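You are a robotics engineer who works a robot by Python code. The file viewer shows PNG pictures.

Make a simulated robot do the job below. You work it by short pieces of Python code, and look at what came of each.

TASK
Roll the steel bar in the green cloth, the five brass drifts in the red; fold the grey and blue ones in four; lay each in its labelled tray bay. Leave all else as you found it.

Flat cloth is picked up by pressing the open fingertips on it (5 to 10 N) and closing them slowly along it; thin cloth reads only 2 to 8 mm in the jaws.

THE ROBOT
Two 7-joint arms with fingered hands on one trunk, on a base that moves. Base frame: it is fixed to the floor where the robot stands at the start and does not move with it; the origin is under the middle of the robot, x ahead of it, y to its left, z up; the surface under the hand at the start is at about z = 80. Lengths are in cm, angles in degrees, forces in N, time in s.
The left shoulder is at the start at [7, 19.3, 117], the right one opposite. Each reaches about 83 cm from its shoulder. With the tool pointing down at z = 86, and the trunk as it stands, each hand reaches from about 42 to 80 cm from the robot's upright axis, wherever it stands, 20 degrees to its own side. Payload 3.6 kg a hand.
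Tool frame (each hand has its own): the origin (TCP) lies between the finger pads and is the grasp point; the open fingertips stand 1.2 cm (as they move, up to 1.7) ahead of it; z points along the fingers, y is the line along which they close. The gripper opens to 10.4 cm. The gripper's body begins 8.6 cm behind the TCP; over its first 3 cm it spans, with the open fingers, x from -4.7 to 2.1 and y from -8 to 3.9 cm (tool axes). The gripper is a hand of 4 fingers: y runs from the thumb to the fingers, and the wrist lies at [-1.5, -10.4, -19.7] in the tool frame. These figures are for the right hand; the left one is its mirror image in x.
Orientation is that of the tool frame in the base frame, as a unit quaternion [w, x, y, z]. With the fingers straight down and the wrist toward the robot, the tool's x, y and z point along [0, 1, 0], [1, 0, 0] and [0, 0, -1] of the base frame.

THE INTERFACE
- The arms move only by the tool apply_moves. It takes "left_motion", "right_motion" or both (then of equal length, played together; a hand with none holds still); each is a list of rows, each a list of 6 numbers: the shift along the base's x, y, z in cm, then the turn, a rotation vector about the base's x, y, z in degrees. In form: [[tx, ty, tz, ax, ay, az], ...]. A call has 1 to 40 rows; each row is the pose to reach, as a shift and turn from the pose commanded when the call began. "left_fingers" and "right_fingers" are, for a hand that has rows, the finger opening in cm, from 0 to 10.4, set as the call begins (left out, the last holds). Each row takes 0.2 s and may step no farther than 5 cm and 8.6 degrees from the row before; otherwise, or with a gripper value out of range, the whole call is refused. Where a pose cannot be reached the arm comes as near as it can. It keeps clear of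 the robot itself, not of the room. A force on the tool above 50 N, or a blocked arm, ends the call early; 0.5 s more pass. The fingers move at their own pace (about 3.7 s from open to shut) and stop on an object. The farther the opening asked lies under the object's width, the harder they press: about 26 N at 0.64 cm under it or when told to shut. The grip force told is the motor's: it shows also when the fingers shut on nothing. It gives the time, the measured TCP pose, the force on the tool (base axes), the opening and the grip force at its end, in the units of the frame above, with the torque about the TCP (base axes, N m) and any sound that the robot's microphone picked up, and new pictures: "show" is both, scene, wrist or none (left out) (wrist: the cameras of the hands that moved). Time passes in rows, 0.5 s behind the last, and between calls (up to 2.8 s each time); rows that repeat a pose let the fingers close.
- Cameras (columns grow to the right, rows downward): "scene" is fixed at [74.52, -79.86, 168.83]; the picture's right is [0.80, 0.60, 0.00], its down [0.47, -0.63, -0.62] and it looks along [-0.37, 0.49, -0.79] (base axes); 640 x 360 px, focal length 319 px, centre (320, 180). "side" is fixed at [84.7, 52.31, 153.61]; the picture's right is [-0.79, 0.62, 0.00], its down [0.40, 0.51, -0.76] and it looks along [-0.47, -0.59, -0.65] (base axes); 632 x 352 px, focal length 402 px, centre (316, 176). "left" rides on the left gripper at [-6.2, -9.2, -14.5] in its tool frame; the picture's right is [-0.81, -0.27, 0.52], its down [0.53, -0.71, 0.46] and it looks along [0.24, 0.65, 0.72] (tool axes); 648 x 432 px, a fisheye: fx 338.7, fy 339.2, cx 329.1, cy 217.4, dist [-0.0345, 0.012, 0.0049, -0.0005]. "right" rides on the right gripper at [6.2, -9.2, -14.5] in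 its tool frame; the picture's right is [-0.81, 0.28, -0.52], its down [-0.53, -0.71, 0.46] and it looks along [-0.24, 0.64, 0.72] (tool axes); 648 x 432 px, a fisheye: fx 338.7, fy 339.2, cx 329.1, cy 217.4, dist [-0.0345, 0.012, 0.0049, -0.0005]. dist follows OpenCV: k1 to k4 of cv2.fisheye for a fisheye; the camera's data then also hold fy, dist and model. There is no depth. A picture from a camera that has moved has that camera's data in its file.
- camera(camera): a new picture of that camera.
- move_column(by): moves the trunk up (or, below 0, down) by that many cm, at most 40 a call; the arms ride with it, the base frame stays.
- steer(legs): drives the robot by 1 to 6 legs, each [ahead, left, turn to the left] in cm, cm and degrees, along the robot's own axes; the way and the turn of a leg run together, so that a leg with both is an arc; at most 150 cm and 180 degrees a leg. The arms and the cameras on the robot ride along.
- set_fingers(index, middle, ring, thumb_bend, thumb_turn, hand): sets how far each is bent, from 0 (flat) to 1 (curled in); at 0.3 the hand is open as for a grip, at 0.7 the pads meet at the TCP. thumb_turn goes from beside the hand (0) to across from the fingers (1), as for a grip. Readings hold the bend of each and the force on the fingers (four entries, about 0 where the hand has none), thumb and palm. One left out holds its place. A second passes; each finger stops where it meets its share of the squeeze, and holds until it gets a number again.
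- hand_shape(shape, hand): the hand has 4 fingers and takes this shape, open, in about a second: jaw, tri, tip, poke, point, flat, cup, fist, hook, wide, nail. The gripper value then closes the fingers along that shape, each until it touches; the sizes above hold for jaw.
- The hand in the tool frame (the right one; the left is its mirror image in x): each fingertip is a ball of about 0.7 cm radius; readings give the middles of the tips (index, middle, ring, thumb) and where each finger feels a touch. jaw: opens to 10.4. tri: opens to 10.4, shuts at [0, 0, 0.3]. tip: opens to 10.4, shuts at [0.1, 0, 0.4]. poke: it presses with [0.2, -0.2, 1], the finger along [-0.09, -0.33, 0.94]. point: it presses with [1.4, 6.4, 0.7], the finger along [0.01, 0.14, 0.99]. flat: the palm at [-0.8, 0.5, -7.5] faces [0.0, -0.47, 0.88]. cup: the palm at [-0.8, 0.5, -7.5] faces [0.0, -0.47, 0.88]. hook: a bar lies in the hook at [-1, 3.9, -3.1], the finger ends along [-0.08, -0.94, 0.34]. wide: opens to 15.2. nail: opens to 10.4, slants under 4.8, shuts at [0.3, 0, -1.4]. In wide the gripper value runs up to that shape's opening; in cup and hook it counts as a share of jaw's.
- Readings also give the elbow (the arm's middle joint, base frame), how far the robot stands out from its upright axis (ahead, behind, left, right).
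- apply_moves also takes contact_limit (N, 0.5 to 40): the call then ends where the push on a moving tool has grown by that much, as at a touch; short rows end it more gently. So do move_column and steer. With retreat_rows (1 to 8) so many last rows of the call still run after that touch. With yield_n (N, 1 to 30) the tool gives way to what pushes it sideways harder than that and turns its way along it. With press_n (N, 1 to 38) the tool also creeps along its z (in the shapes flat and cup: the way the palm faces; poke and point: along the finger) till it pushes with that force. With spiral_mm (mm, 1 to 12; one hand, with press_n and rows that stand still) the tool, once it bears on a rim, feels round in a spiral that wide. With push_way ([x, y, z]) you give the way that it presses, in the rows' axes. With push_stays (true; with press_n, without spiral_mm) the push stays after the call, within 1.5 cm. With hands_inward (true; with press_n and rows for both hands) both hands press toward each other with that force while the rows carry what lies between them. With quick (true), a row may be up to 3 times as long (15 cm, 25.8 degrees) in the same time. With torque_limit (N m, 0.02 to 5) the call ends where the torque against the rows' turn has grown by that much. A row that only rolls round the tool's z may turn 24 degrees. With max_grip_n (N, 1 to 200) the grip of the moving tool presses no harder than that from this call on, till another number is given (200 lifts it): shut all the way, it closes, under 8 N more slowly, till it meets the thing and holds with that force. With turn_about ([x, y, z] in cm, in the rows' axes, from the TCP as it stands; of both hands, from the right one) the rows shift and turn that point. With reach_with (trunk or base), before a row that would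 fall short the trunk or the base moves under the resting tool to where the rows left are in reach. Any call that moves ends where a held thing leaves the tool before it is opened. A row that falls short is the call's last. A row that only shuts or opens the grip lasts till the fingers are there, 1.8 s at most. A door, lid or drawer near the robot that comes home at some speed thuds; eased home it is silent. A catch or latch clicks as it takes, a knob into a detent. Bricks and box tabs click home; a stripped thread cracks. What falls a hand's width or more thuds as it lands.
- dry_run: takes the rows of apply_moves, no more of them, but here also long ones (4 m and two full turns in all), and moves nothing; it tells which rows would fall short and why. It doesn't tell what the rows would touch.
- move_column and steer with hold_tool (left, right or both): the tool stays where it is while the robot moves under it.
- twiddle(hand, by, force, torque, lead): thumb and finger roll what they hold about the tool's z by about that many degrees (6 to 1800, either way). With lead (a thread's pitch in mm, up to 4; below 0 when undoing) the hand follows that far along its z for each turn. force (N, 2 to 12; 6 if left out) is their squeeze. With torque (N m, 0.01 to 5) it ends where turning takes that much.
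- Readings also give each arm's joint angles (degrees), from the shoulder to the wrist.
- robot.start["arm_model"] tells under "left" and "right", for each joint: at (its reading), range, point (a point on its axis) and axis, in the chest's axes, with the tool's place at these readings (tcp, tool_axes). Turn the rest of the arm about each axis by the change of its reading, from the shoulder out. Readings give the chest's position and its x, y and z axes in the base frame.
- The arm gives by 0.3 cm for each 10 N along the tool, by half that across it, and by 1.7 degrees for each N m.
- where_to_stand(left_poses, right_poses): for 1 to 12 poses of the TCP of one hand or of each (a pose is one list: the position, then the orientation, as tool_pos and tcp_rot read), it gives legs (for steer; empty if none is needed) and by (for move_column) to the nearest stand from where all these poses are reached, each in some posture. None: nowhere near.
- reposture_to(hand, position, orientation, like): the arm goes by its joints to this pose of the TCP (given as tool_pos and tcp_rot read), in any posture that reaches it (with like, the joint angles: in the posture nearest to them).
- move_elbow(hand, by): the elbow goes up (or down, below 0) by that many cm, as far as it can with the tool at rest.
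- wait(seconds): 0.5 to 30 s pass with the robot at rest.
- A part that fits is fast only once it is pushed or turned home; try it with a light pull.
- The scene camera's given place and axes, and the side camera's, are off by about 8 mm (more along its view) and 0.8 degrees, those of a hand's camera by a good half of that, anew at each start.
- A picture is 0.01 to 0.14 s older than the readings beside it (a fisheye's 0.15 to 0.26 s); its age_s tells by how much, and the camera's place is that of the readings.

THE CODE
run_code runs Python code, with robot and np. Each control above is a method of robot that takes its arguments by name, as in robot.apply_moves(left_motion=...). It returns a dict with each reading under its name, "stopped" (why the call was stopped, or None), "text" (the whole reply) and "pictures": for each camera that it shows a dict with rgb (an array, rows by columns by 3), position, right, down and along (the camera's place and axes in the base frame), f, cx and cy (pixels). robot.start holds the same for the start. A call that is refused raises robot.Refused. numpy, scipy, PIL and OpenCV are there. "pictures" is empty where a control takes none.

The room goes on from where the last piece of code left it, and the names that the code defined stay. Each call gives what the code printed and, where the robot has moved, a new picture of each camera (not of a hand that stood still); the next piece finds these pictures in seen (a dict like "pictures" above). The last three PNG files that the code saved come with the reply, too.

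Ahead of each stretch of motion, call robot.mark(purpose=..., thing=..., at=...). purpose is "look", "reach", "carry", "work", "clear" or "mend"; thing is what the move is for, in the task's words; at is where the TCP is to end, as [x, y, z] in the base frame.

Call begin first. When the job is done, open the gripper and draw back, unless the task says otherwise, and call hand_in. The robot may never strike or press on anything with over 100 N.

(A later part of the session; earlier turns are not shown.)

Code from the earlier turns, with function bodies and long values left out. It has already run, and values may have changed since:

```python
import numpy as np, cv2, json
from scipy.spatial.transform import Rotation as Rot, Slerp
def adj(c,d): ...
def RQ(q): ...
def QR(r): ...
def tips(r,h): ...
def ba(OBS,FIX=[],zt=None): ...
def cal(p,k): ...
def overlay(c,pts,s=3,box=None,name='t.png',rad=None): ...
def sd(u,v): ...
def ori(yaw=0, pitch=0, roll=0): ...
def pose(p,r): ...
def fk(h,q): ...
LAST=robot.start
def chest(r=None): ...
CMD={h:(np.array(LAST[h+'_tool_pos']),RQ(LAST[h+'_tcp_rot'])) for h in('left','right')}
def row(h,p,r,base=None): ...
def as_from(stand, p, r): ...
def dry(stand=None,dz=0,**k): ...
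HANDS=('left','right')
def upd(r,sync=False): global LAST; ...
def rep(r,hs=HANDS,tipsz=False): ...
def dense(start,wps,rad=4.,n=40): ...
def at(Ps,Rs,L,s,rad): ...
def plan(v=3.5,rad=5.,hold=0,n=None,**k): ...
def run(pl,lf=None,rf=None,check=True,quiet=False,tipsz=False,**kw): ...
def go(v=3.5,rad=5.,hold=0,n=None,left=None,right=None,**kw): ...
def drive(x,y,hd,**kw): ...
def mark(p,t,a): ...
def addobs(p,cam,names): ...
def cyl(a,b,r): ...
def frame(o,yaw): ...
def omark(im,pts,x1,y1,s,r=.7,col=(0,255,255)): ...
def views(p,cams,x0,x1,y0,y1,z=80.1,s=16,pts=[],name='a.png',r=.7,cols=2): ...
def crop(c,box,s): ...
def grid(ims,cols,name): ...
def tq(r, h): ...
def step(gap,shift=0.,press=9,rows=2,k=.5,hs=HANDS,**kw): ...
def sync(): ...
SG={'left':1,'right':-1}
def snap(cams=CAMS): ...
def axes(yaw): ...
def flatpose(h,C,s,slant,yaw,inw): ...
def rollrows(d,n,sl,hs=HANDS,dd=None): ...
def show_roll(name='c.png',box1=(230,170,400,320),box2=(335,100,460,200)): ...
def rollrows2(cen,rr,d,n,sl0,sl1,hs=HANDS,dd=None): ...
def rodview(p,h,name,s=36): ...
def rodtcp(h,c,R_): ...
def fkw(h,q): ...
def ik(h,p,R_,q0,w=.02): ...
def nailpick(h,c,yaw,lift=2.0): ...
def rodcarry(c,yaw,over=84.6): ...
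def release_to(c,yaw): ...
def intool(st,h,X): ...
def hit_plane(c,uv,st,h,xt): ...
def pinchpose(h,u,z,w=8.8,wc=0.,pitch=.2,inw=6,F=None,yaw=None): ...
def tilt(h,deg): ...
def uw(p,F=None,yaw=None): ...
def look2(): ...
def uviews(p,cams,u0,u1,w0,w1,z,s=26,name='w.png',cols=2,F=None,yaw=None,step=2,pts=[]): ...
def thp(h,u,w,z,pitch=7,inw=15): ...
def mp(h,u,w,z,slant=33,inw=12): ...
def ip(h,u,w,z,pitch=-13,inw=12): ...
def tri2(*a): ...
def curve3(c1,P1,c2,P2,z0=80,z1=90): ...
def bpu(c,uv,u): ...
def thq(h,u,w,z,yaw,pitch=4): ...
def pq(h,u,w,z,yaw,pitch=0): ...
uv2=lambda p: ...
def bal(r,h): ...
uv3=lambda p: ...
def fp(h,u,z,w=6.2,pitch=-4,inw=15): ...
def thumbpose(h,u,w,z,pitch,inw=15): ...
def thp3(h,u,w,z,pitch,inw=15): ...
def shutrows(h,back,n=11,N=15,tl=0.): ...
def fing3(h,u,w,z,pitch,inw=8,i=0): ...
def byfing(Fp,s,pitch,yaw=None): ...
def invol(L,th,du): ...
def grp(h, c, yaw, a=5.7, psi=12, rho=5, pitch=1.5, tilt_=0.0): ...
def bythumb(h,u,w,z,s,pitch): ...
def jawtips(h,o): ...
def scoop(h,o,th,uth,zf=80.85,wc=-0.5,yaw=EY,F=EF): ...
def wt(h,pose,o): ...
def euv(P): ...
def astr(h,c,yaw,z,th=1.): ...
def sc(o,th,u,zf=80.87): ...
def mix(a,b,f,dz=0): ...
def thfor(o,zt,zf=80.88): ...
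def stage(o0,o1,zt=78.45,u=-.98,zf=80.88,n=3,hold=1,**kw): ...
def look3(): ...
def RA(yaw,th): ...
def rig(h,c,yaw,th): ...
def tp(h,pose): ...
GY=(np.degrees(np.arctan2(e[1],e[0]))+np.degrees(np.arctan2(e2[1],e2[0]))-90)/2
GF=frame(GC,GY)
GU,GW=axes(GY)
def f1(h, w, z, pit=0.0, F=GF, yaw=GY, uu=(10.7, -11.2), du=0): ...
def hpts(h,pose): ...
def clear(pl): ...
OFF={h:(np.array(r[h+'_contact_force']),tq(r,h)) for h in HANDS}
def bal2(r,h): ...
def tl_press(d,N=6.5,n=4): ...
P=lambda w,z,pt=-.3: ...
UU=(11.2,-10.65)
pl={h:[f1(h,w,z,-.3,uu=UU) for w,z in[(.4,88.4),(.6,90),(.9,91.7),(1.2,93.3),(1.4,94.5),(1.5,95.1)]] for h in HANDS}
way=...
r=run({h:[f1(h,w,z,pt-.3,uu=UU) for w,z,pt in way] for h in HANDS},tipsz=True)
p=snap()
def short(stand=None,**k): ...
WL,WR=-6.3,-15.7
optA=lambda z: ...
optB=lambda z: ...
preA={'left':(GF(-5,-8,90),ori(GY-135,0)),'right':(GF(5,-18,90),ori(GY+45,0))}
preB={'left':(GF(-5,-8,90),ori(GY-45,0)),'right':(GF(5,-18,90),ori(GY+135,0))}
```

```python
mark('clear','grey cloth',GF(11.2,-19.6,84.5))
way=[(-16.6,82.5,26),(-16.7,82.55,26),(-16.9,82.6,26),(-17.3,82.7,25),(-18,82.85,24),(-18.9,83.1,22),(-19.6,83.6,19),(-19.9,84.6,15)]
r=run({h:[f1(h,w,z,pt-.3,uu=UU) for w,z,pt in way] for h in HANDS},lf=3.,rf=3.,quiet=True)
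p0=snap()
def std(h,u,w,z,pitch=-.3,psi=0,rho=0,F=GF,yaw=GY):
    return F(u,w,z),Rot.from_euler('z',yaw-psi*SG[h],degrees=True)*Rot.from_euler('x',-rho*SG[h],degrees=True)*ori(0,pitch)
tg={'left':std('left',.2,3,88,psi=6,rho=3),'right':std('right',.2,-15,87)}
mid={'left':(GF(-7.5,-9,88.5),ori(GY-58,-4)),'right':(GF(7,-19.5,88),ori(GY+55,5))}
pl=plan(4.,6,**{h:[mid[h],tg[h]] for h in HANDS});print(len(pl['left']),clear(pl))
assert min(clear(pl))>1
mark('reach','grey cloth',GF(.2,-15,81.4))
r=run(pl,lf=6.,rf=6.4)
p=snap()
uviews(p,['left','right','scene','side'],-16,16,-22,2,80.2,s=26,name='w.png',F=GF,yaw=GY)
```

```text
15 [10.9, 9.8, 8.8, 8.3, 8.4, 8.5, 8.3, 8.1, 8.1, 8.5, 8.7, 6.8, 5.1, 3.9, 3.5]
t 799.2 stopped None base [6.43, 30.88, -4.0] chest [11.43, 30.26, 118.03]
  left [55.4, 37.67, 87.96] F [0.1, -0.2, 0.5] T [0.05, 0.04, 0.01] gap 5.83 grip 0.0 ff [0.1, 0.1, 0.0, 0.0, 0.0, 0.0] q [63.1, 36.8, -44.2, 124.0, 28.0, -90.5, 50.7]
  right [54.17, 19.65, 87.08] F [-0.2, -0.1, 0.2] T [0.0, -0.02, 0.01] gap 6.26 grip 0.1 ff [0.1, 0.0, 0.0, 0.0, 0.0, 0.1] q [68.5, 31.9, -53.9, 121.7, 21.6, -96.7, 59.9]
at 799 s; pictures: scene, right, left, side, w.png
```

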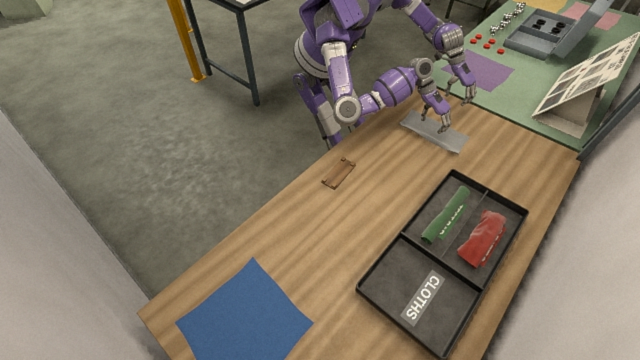

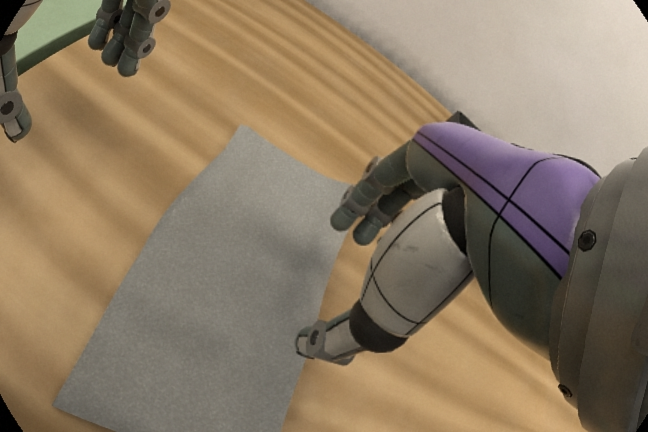

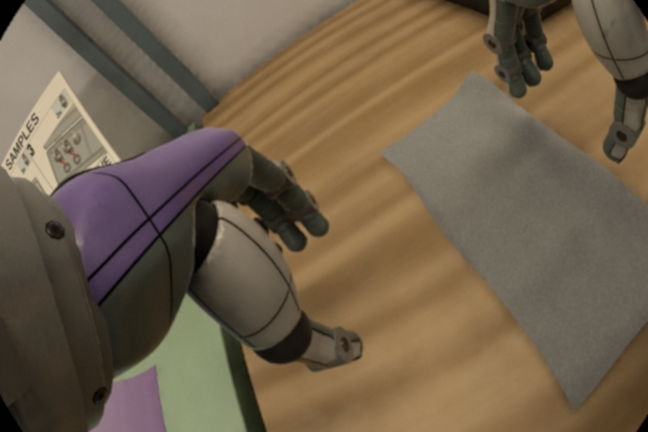

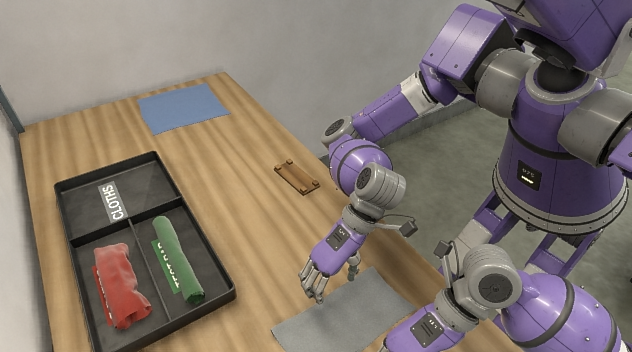

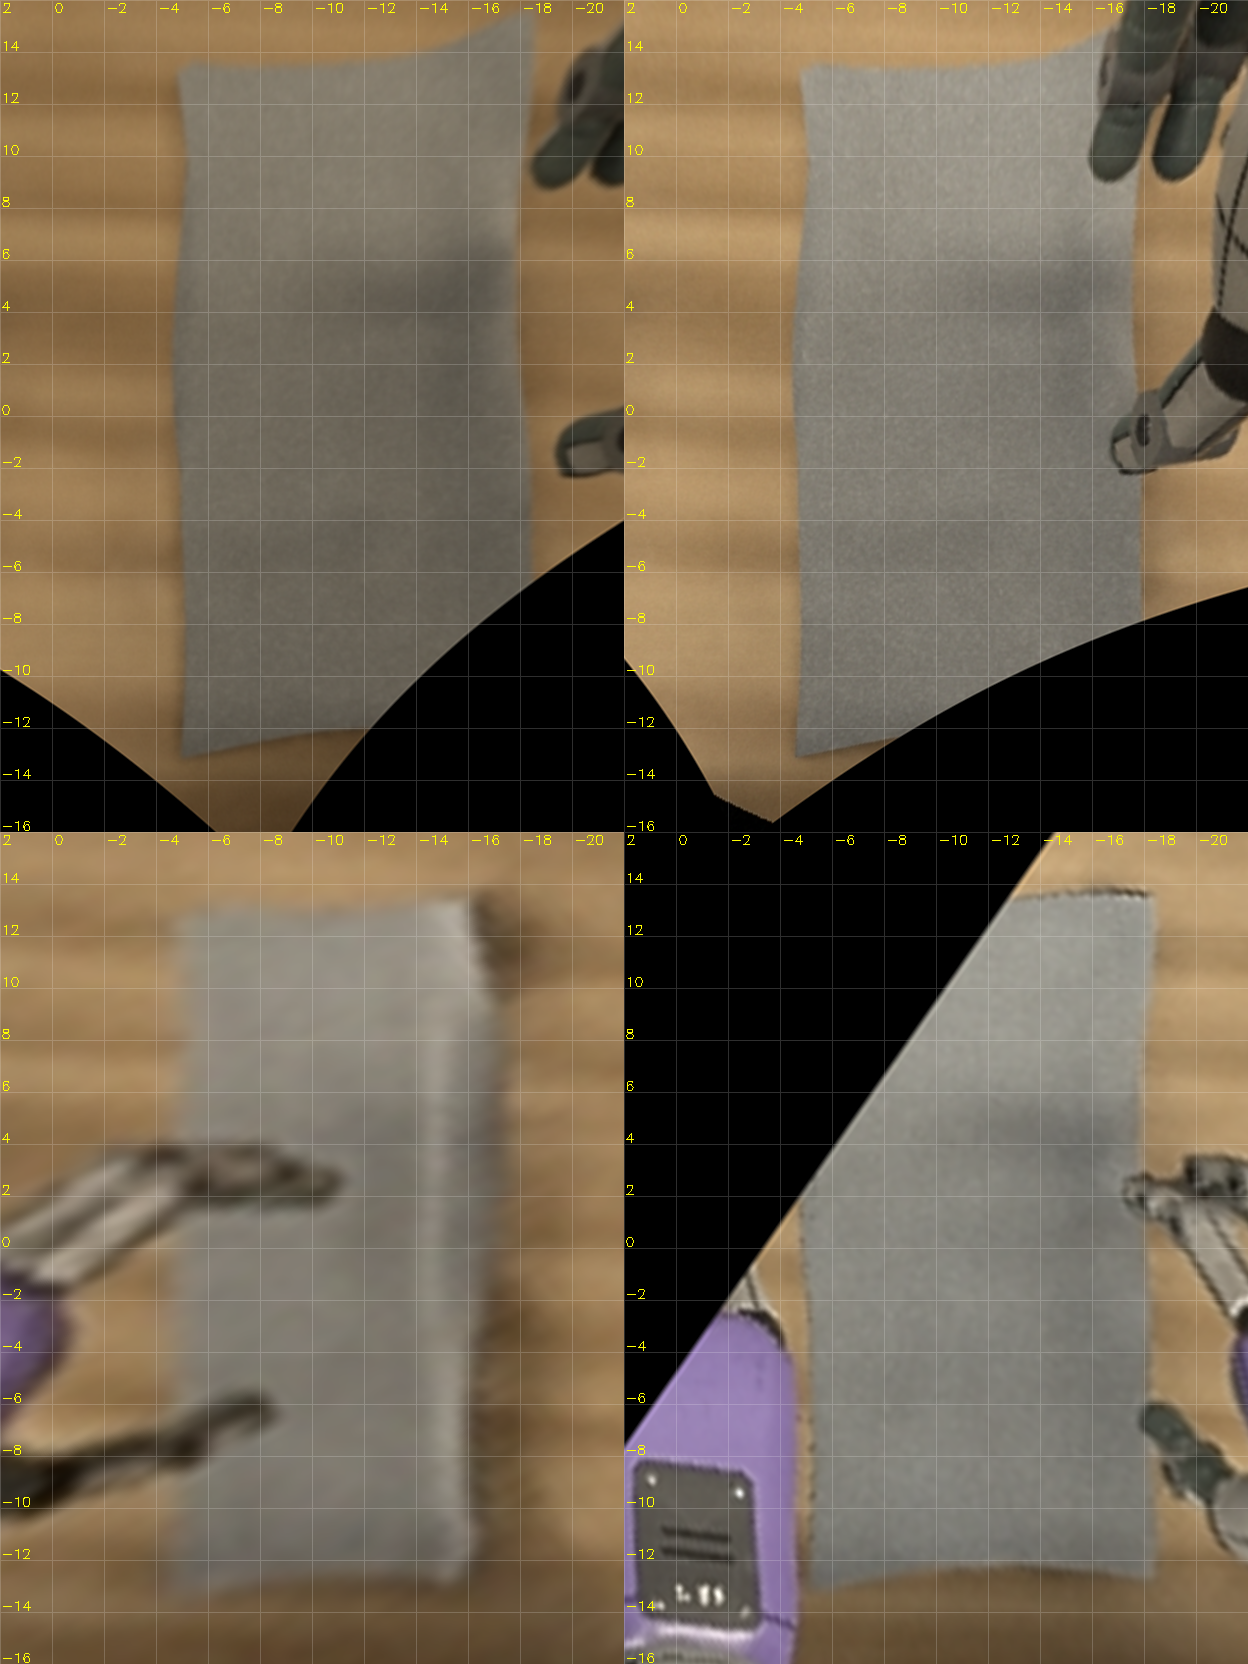

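```python
sync()
r=go(right=[std('right',.45,-14.9,84),std('right',.45,-14.9,82.6)],v=2,rad=.5,quiet=True)
OFF['right']=(np.array(r['right_contact_force']),tq(r,'right'));print(OFF)
r=run({'right':[std('right',.45,-14.9,z) for z in(82.1,81.7,81.45,81.45,81.45,81.45,81.45)]},press_n=9,tipsz=True);print(bal2(r,'right'))
```

```text
{'left': (array([0.1, 0. , 0.5]), 0.05), 'right': (array([-0.2, -0.2,  0.3]), -0.009985476346836433)}
t 802.4 stopped None base [6.43, 30.88, -4.0] chest [11.35, 30.27, 118.1]
  right [54.54, 19.78, 81.29] F [-1.3, -0.6, 8.6] T [-0.07, -0.23, -0.04] gap 6.34 grip 0.1 ff [0.0, 0.0, 0.1, 0.1, 0.0, 0.0] q [63.8, 32.3, -57.8, 115.8, 15.6, -86.9, 60.8]
    tips [[0.66, 3.85, 0.43], [-1.16, 3.91, 0.39], [-2.78, 4.04, 0.04], [0.1, -3.99, 0.26]] world [[58.42, 20.22, 80.87], [58.38, 18.4, 80.91], [58.42, 16.78, 81.27], [50.56, 20.1, 81.02]]
(1.3, 7.0)
at 802 s; pictures: scene, right, side
```

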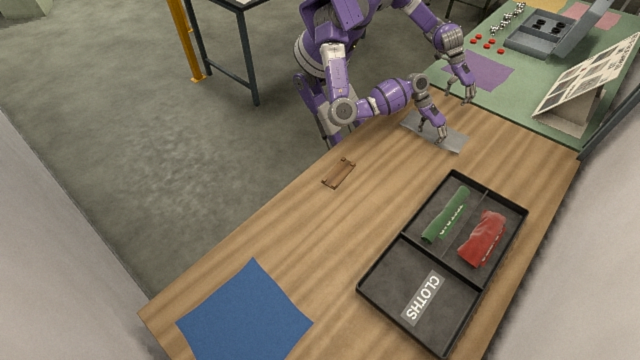

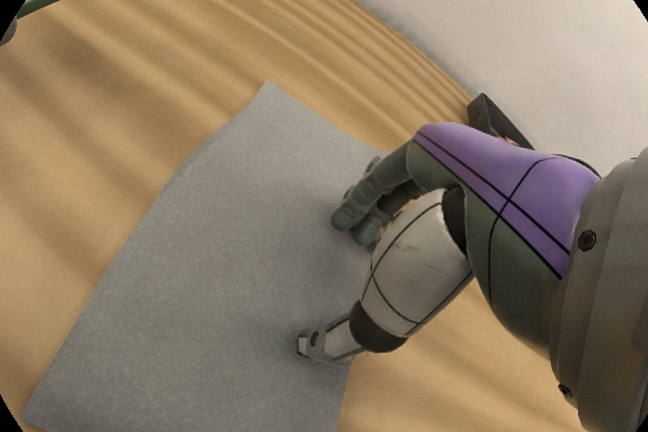

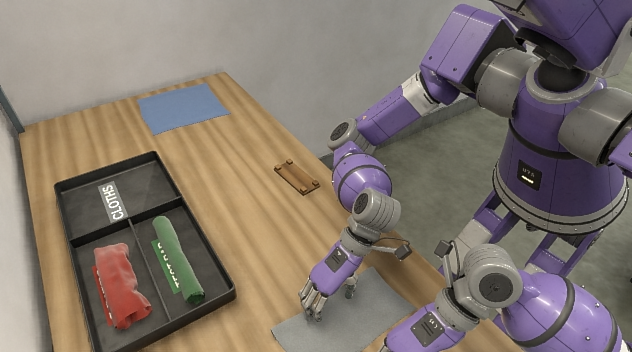

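```python
r=tl_press({'right':-.45},9)
```

```text
t 803.7 stopped None base [6.43, 30.88, -4.0] chest [11.34, 30.27, 118.1]
  right [54.45, 19.85, 81.31] F [-1.6, 0.1, 7.9] T [-0.02, 0.15, -0.01] gap 5.36 grip 6.8 ff [0.0, 0.0, 0.0, 0.1, 0.0, 0.0] q [63.7, 32.3, -57.8, 115.9, 15.6, -87.0, 60.8]
right (6.2, 1.4)
at 804 s; pictures: scene, right, side
```

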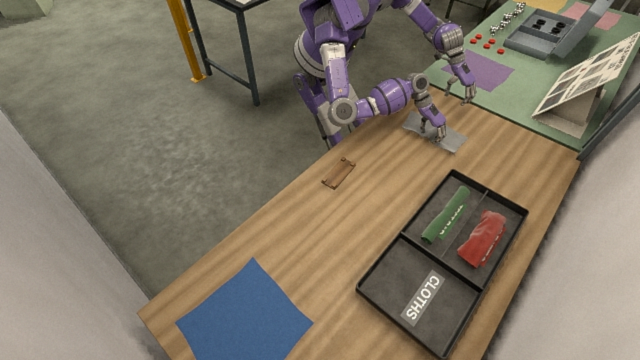

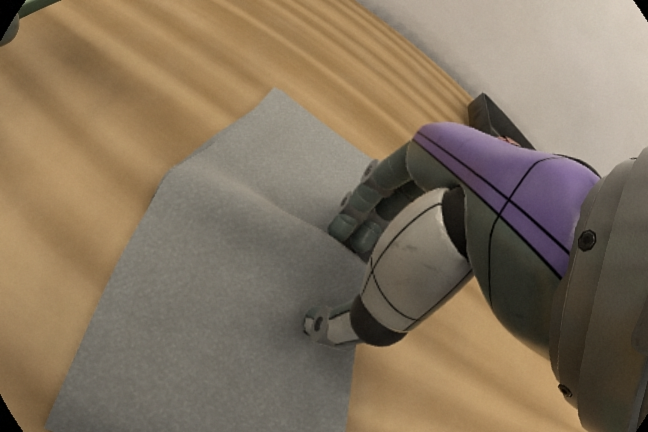

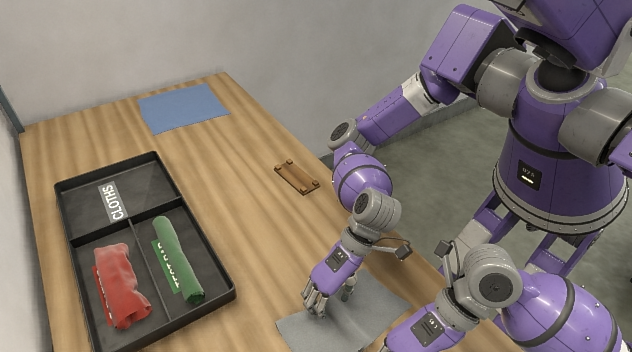

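```python
print(LAST['right_fingertips'])
mark('work','grey cloth',CMD['right'][0])
rows=[[0,0,0,*map(float,tilt('right',.2))] for i in range(14)]
r=robot.apply_moves(right_motion=rows,right_fingers=0,max_grip_n=13,press_n=8)
upd(r,True);rep(r,['right'],tipsz=True)
p=snap()
uviews(p,['left','right','scene','side'],-16,16,-22,2,80.2,s=26,name='w.png',F=GF,yaw=GY)
grid([crop(p['left'],(350,30,648,432),2.4),crop(p['right'],(20,50,440,432),2.5)],2,'c.png')
```

```text
[[0.69, 3.33, 0.37], [-1.09, 3.43, 0.24], [-2.75, 3.39, 0.07], [0.07, -3.33, 0.34]]
t 807.4 stopped None base [6.43, 30.88, -4.0] chest [11.36, 30.28, 118.1]
  right [54.55, 19.85, 81.27] F [-0.5, 0.2, 9.3] T [-0.02, -0.08, 0.01] gap 0.68 grip 12.5 ff [0.0, 0.0, 0.0, 0.0, 0.1, 0.0] q [63.6, 32.3, -57.6, 115.8, 15.7, -86.7, 60.8]
    tips [[0.56, 0.87, 0.29], [-1.1, 0.85, 0.42], [-2.8, 0.48, 0.03], [0.14, -0.62, 0.05]] world [[55.45, 20.36, 80.98], [55.34, 18.7, 80.85], [54.87, 17.03, 81.24], [53.94, 20.03, 81.22]]
at 807 s; pictures: scene, right, side, w.png
```

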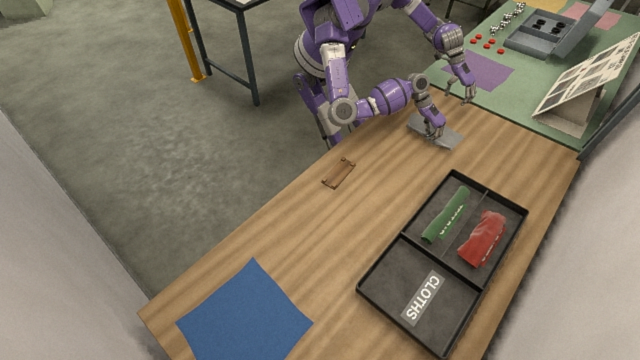

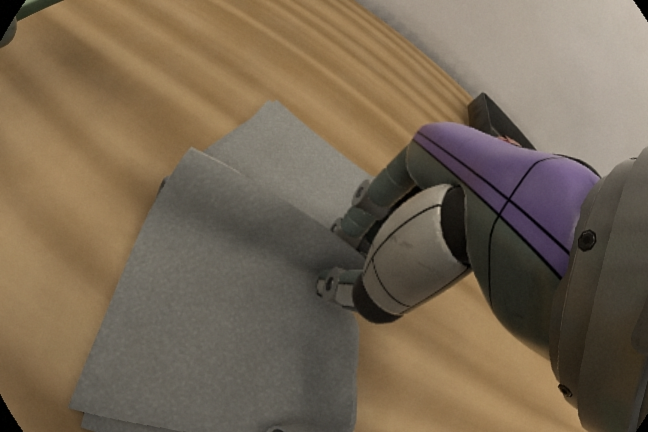

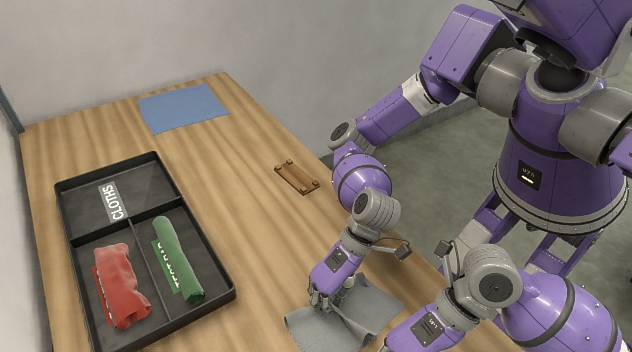

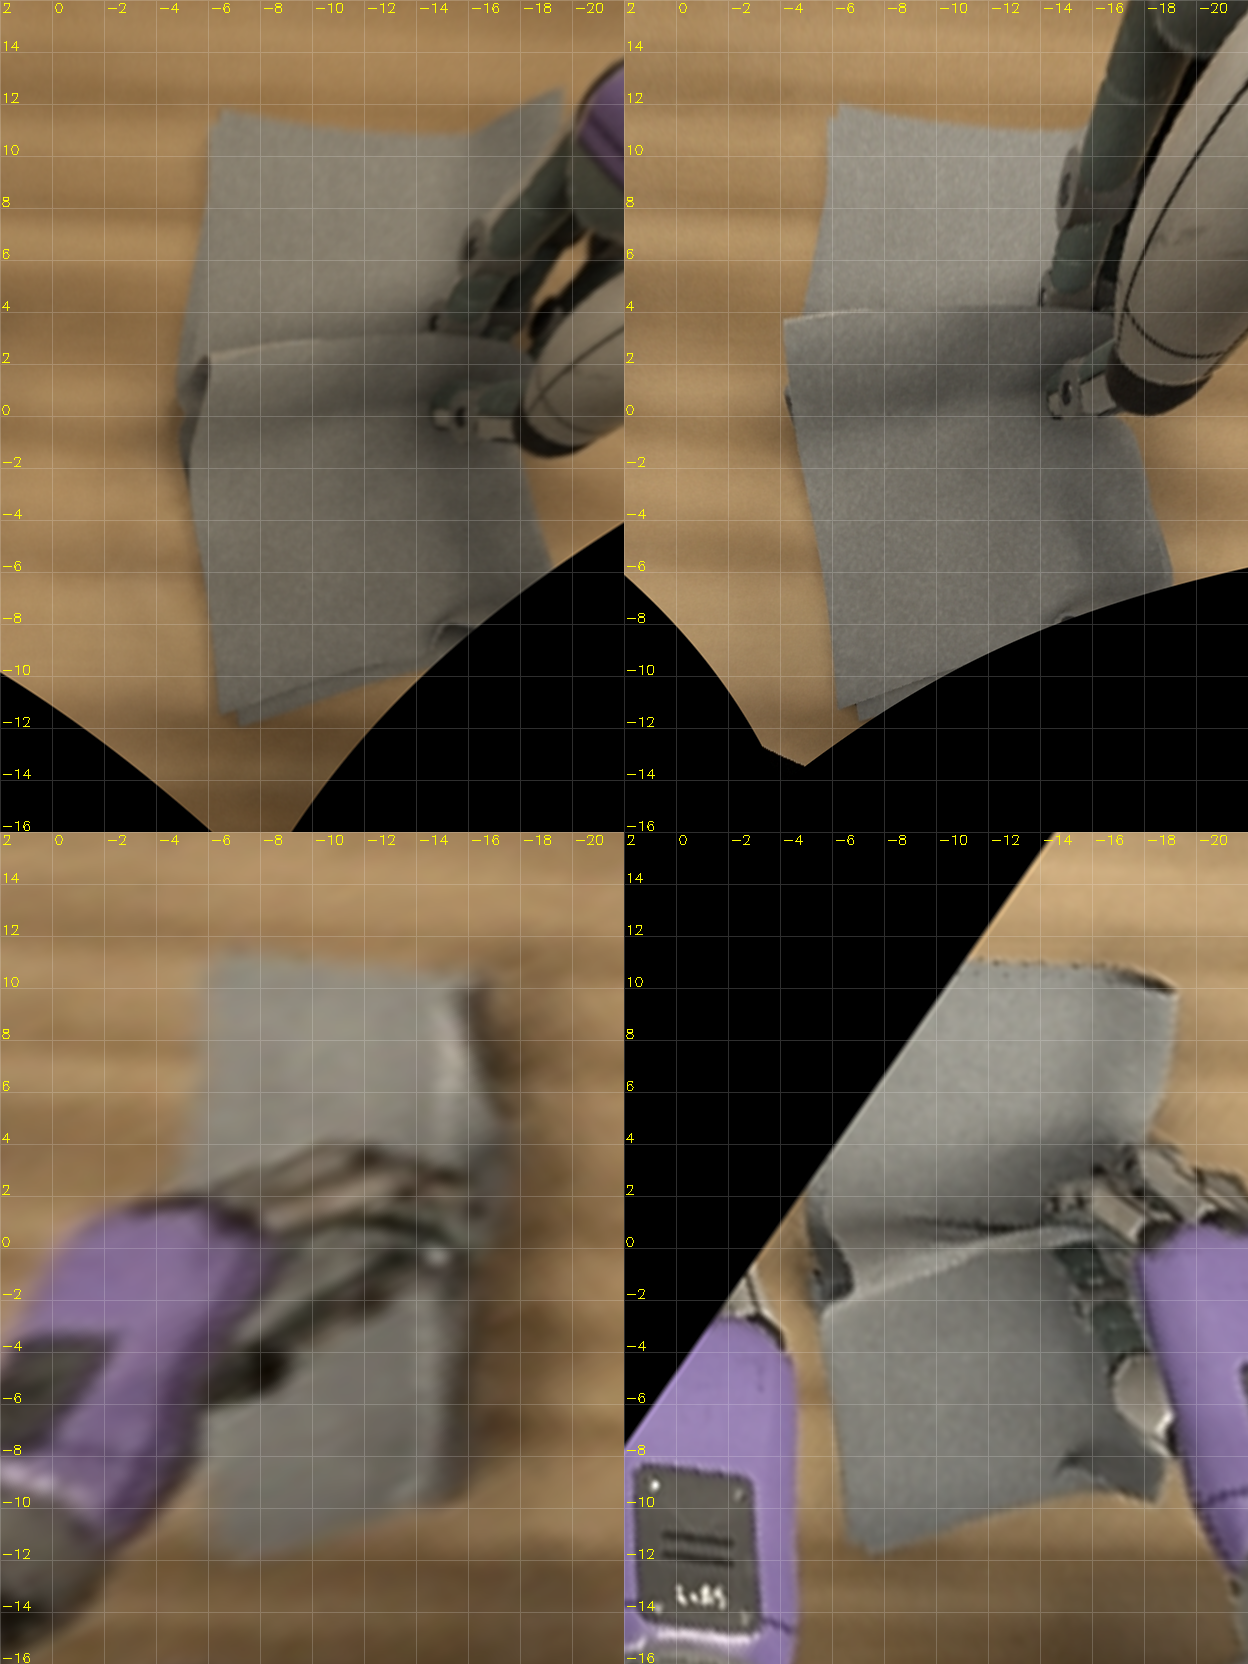

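```python
mark('reach','grey cloth',GF(.2,-6.8,81.3))
tg={'left':std('left',.15,-6.8,83.4,psi=6,rho=2,pitch=0),'right':std('right',.45,-14.9,82.55,psi=4,rho=27,pitch=0)}
fl=[.03,.1,.2,.33,.48,.63,.77,.88,.96,1,1];fr=[.1,.25,.42,.6,.76,.88,.96,1,1,1,1]
pl={'left':[mix(CMD['left'],tg['left'],f,1.6*np.sin(np.pi*f**2)) for f in fl],'right':[mix(CMD['right'],tg['right'],f,.25*np.sin(np.pi*f)) for f in fr]}
fin={'left':[std('left',.15,-6.8,81.3,psi=6,rho=2,pitch=0)],'right':[tg['right']]}
print(clear(pl),clear(fin))
assert min(clear(pl))>.8
r=run(pl,lf=5.6,tipsz=True)
p=snap()
uviews(p,['left','right','scene','side'],-16,16,-22,2,80.2,s=26,name='w.png',F=GF,yaw=GY)
```

```text
[6.0, 5.8, 5.6, 5.4, 5.1, 4.5, 3.5, 2.5, 1.6, 1.2, 1.2] [1.7]
t 809.9 stopped None base [6.43, 30.88, -4.0] chest [11.41, 30.26, 118.1]
  left [54.66, 27.86, 83.39] F [0.0, -0.2, 0.2] T [0.04, 0.02, 0.01] gap 5.54 grip 0.2 ff [0.0, 0.1, 0.0, 0.0, 0.0, 0.1] q [63.3, 20.8, -55.4, 113.9, 13.1, -91.2, 55.2]
    tips [[-0.6, 3.52, 0.41], [1.08, 3.45, 0.42], [2.69, 3.65, 0.1], [0.04, -3.55, 0.27]] world [[58.03, 26.67, 83.01], [58.24, 28.34, 82.94], [58.7, 29.91, 83.2], [51.16, 28.47, 83.11]]
  right [54.35, 19.74, 82.21] F [-0.3, -0.3, 0.2] T [0.0, -0.03, 0.01] gap 0.54 grip 12.9 ff [0.0, 0.0, 0.0, 0.0, 0.0, 0.0] q [53.6, 43.8, -45.2, 115.8, 36.4, -56.7, 58.3]
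    tips [[0.63, 0.89, 0.39], [-1.12, 0.83, 0.45], [-2.77, 0.41, 0.04], [0.04, -0.68, 0.14]] world [[55.23, 20.48, 82.14], [55.18, 18.95, 81.3], [54.77, 17.29, 80.93], [53.67, 19.83, 82.11]]
at 810 s; pictures: scene, right, left, side, w.png
```

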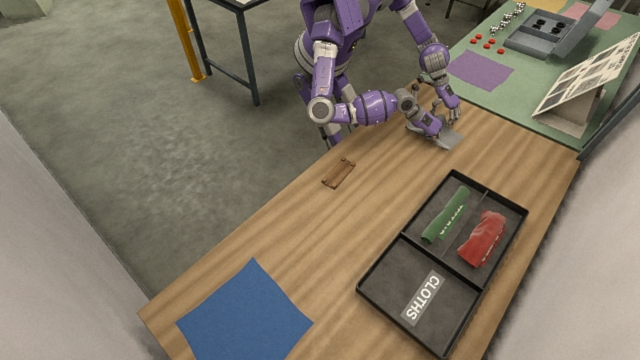

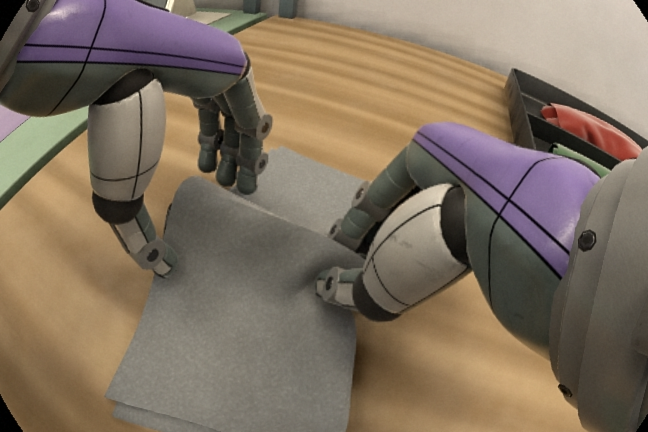

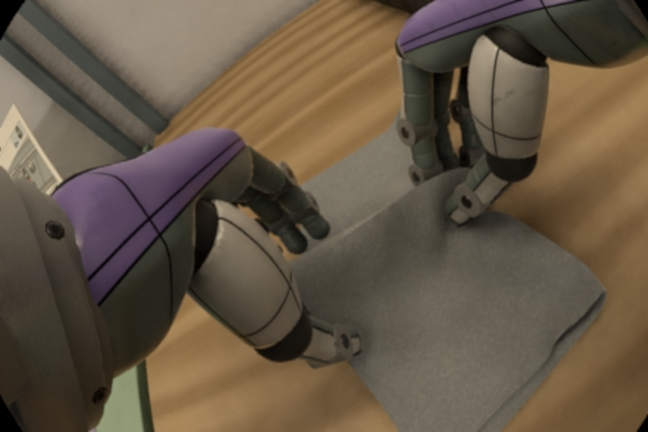

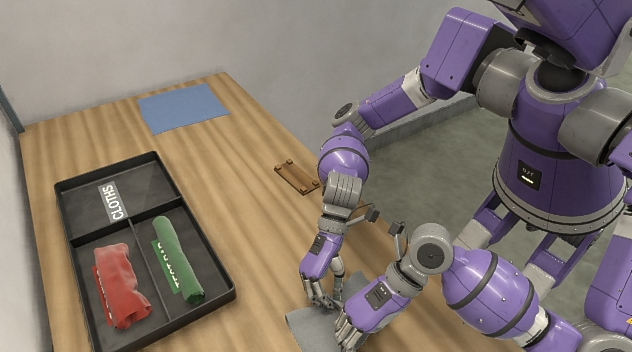

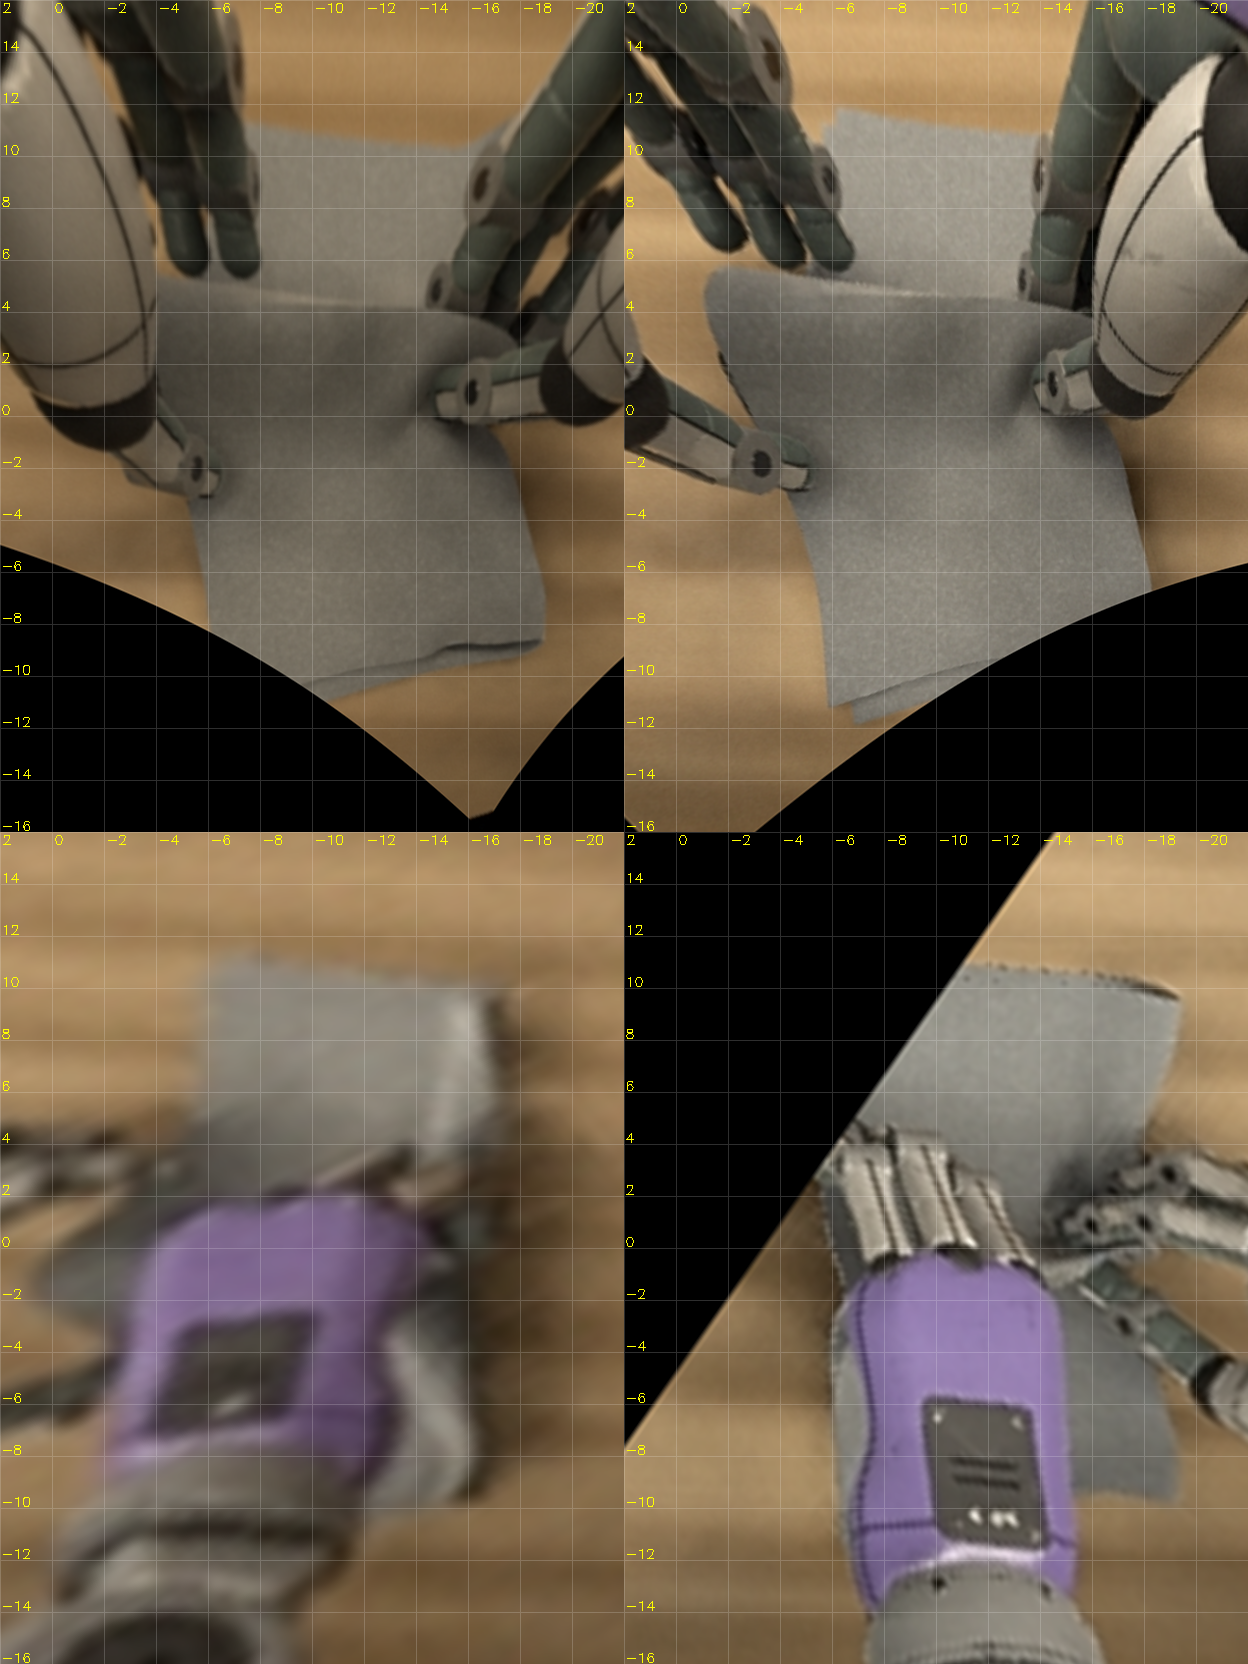

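```python
mark('work','grey cloth',GF(.3,-6.9,82.2))
pl={'left':[std('left',.2+.1*min(1,i/3),-6.85,z,psi=6,rho=2,pitch=0) for i,z in enumerate([82.9,82.45,82.25]+[82.2]*11)]}
r=run(pl,lf=0.,max_grip_n=13,tipsz=True)
p=snap()
uviews(p,['left','right','scene','side'],-16,16,-22,2,80.2,s=26,name='w.png',F=GF,yaw=GY)
```

```text
t 813.0 stopped None base [6.43, 30.88, -4.0] chest [11.41, 30.26, 118.1]
  left [54.78, 27.82, 82.19] F [0.1, -0.3, 1.0] T [0.05, 0.05, 0.0] gap 0.0 grip 13.1 ff [0.1, 0.0, 0.1, 0.0, 0.1, 0.0] q [62.3, 20.9, -55.8, 112.4, 12.1, -89.2, 55.3]
    tips [[-0.57, 0.41, 0.39], [1.15, 0.3, 0.58], [2.66, -0.06, -0.01], [0.12, -1.31, 0.36]] world [[55.09, 27.18, 81.82], [55.26, 28.88, 81.57], [55.16, 30.45, 82.1], [53.51, 28.14, 81.82]]
at 813 s; pictures: scene, left, side, w.png
```

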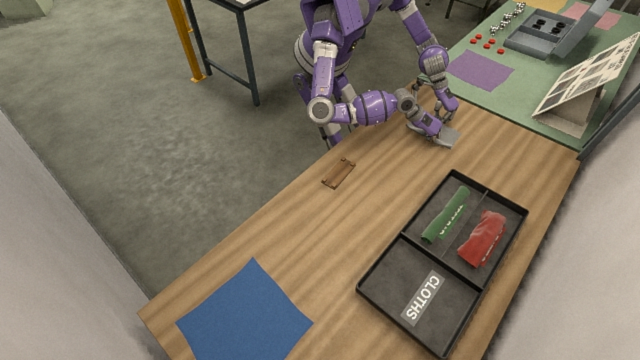

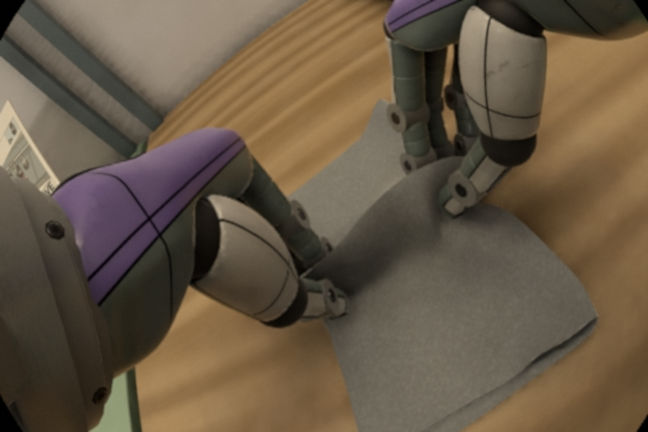

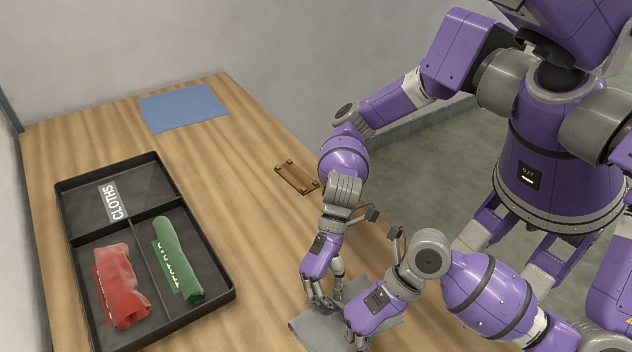

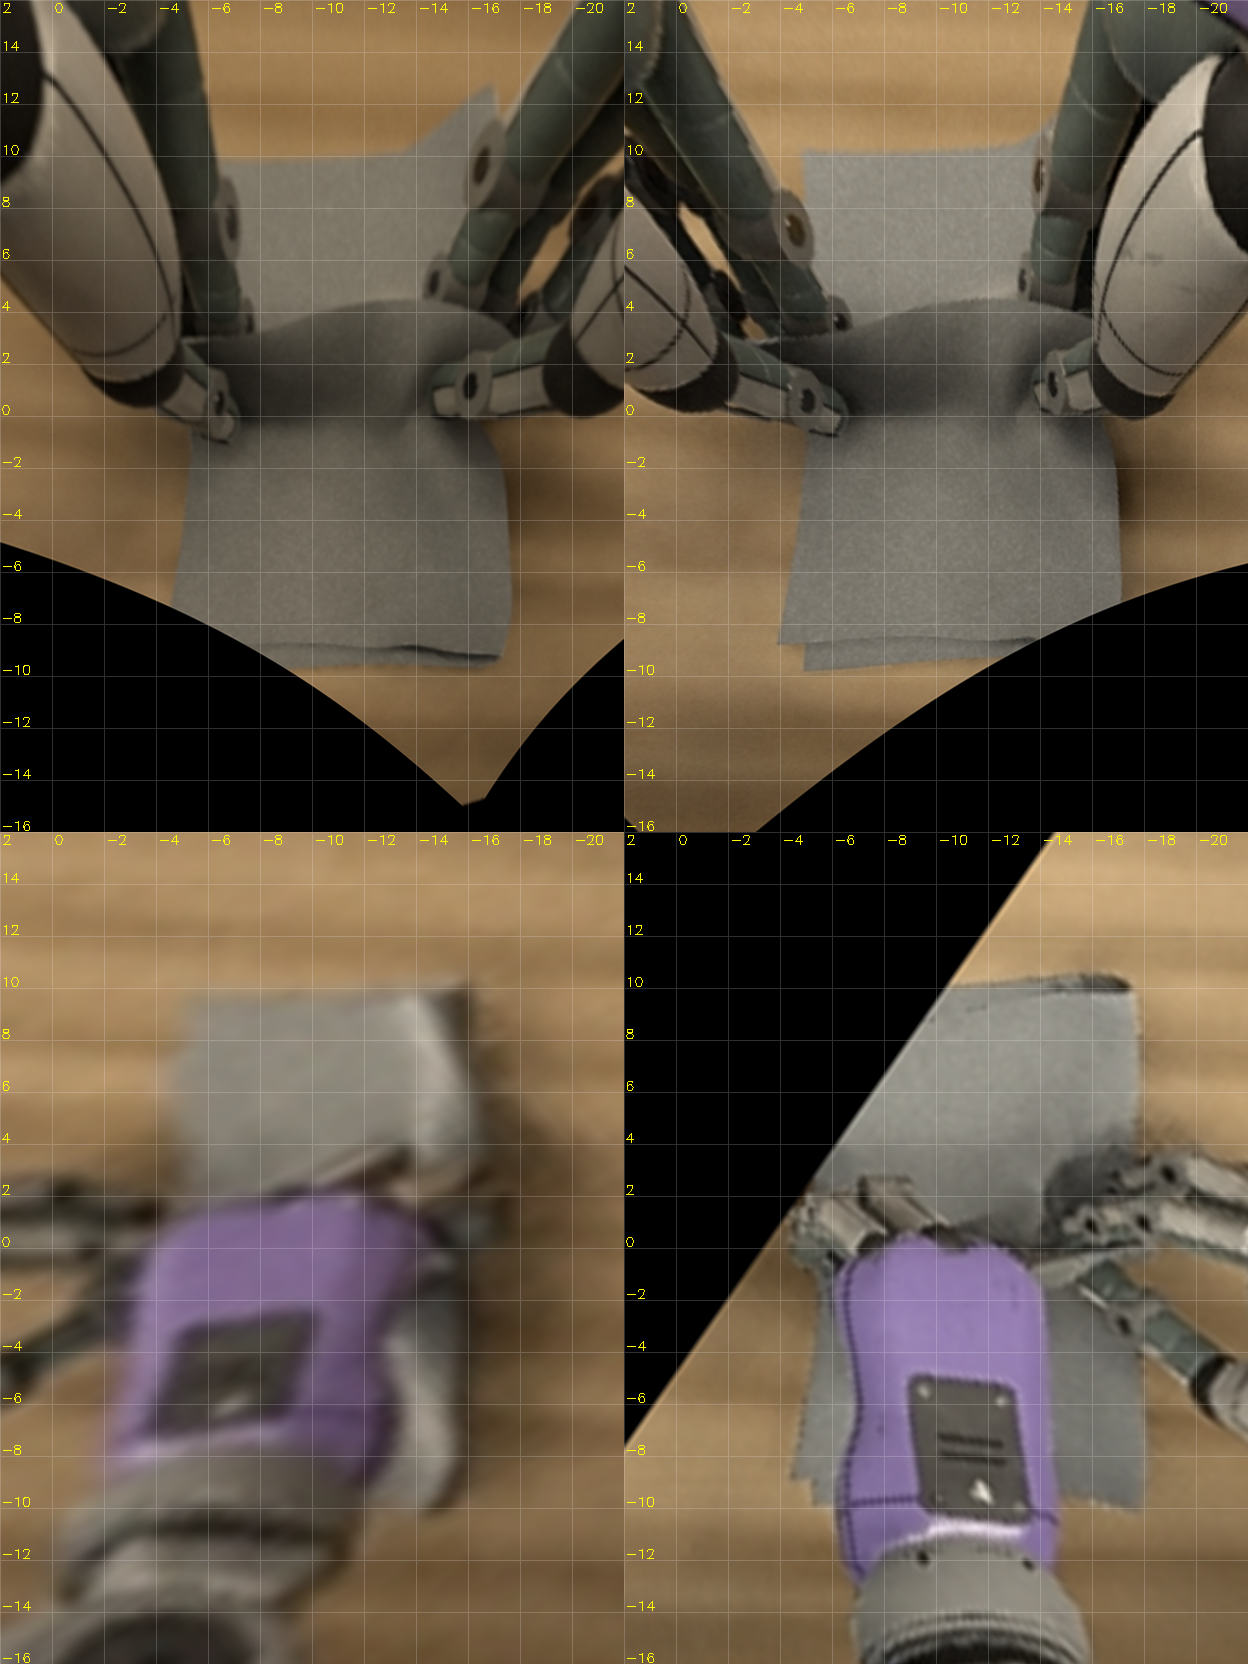

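```python
CBY=-4.6;CF=frame((78.3,-39.5),CBY);CU,CW=axes(CBY)
def two(h,c,yaw,th,a=4.03,psi=dict(left=4,right=3),rho=dict(left=14,right=19)):
    return grp(h,c,yaw,a=a,psi=psi[h],rho=rho[h],pitch=0,tilt_=th)
cm=(np.array(LAST['left_tool_pos'])+np.array(LAST['right_tool_pos']))/2;print(cm,np.linalg.norm(np.array(LAST['left_tool_pos'])-np.array(LAST['right_tool_pos'])))
sync()
zs=[82.7,83.5,84.7,86.3,88.2,90.3,92.4,94.3,95.8,96.7,97];fs=[.03,.1,.22,.38,.55,.72,.86,.95,1,1,1];ths=[0,0,0,1,2.5,5,8,11,14,16,17];us=[0,0,0,0,.2,.8,1.8,3.2,4.6,5.6,6]
pl={}
for h in HANDS:
    pl[h]=[]
    for z,f,th,u in zip(zs,fs,ths,us):
        c=np.r_[cm[:2],z]+GU*u;A=Rot.from_rotvec(-GW*np.radians(th))
        e=two(h,[0,0,0],GY,0);s=(CMD[h][0]-cm,CMD[h][1]);m=mix(s,e,f)
        pl[h].append((c+A.apply(m[0]),A*m[1]))
print(clear(pl))
mark('carry','grey cloth',CF(2.5,-4,83.2))
r=run(pl,tipsz=True)
p=snap()
grid([crop(p['left'],(200,60,648,432),2.1),crop(p['right'],(0,60,448,432),2.1)],2,'c.png')
grid([crop(p['scene'],(400,60,520,170),7),crop(p['side'],(230,242,380,352),7)],2,'d.png')
for st in((11.5,-34.1,-4.6),):
    for th in(20,25,30): print(st,th,short(st,**{h:[two(h,CF(10.5,0,95),CBY,th),two(h,CF(11.3,0,91.5),CBY,th),two(h,CF(2.5,0,83.2),CBY,th)] for h in HANDS}))
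```

```text
[54.56  23.785 82.195] 8.081992328627885
[1.2, 1.2, 1.2, 1.3, 1.3, 1.4, 1.5, 1.5, 1.5, 1.5, 1.5]
t 815.7 stopped None base [6.43, 30.88, -4.0] chest [11.42, 30.26, 118.09]
  left [60.85, 27.44, 96.97] F [0.2, -0.1, 0.2] T [0.05, 0.07, -0.01] gap 0.0 grip 13.3 ff [0.0, 0.1, 0.1, 0.0, 0.0, 0.0] q [70.8, 22.8, -45.7, 119.8, 15.9, -85.3, 55.3]
    tips [[-0.53, 0.35, 0.41], [1.15, 0.3, 0.58], [2.66, -0.06, -0.01], [0.02, -1.21, 0.46]] world [[61.18, 26.78, 96.8], [61.51, 28.35, 96.28], [61.32, 30.0, 96.41], [59.82, 27.51, 96.19]]
  right [60.31, 19.39, 96.97] F [-0.5, -0.1, 0.1] T [-0.01, -0.03, 0.0] gap 0.54 grip 12.8 ff [0.1, 0.1, 0.0, 0.1, 0.1, 0.0] q [69.1, 40.5, -42.6, 123.5, 29.2, -71.0, 58.7]
    tips [[0.63, 0.89, 0.39], [-1.12, 0.83, 0.45], [-2.77, 0.41, 0.04], [0.04, -0.62, 0.13]] world [[61.21, 20.11, 97.06], [61.33, 18.47, 96.47], [60.97, 16.77, 96.23], [59.75, 19.47, 96.68]]
(11.5, -34.1, -4.6) 20 ['every row is in reach']
(11.5, -34.1, -4.6) 25 ['every row is in reach']
(11.5, -34.1, -4.6) 30 ['every row is in reach']
at 817 s; pictures: scene, right, left, side, c.png
```

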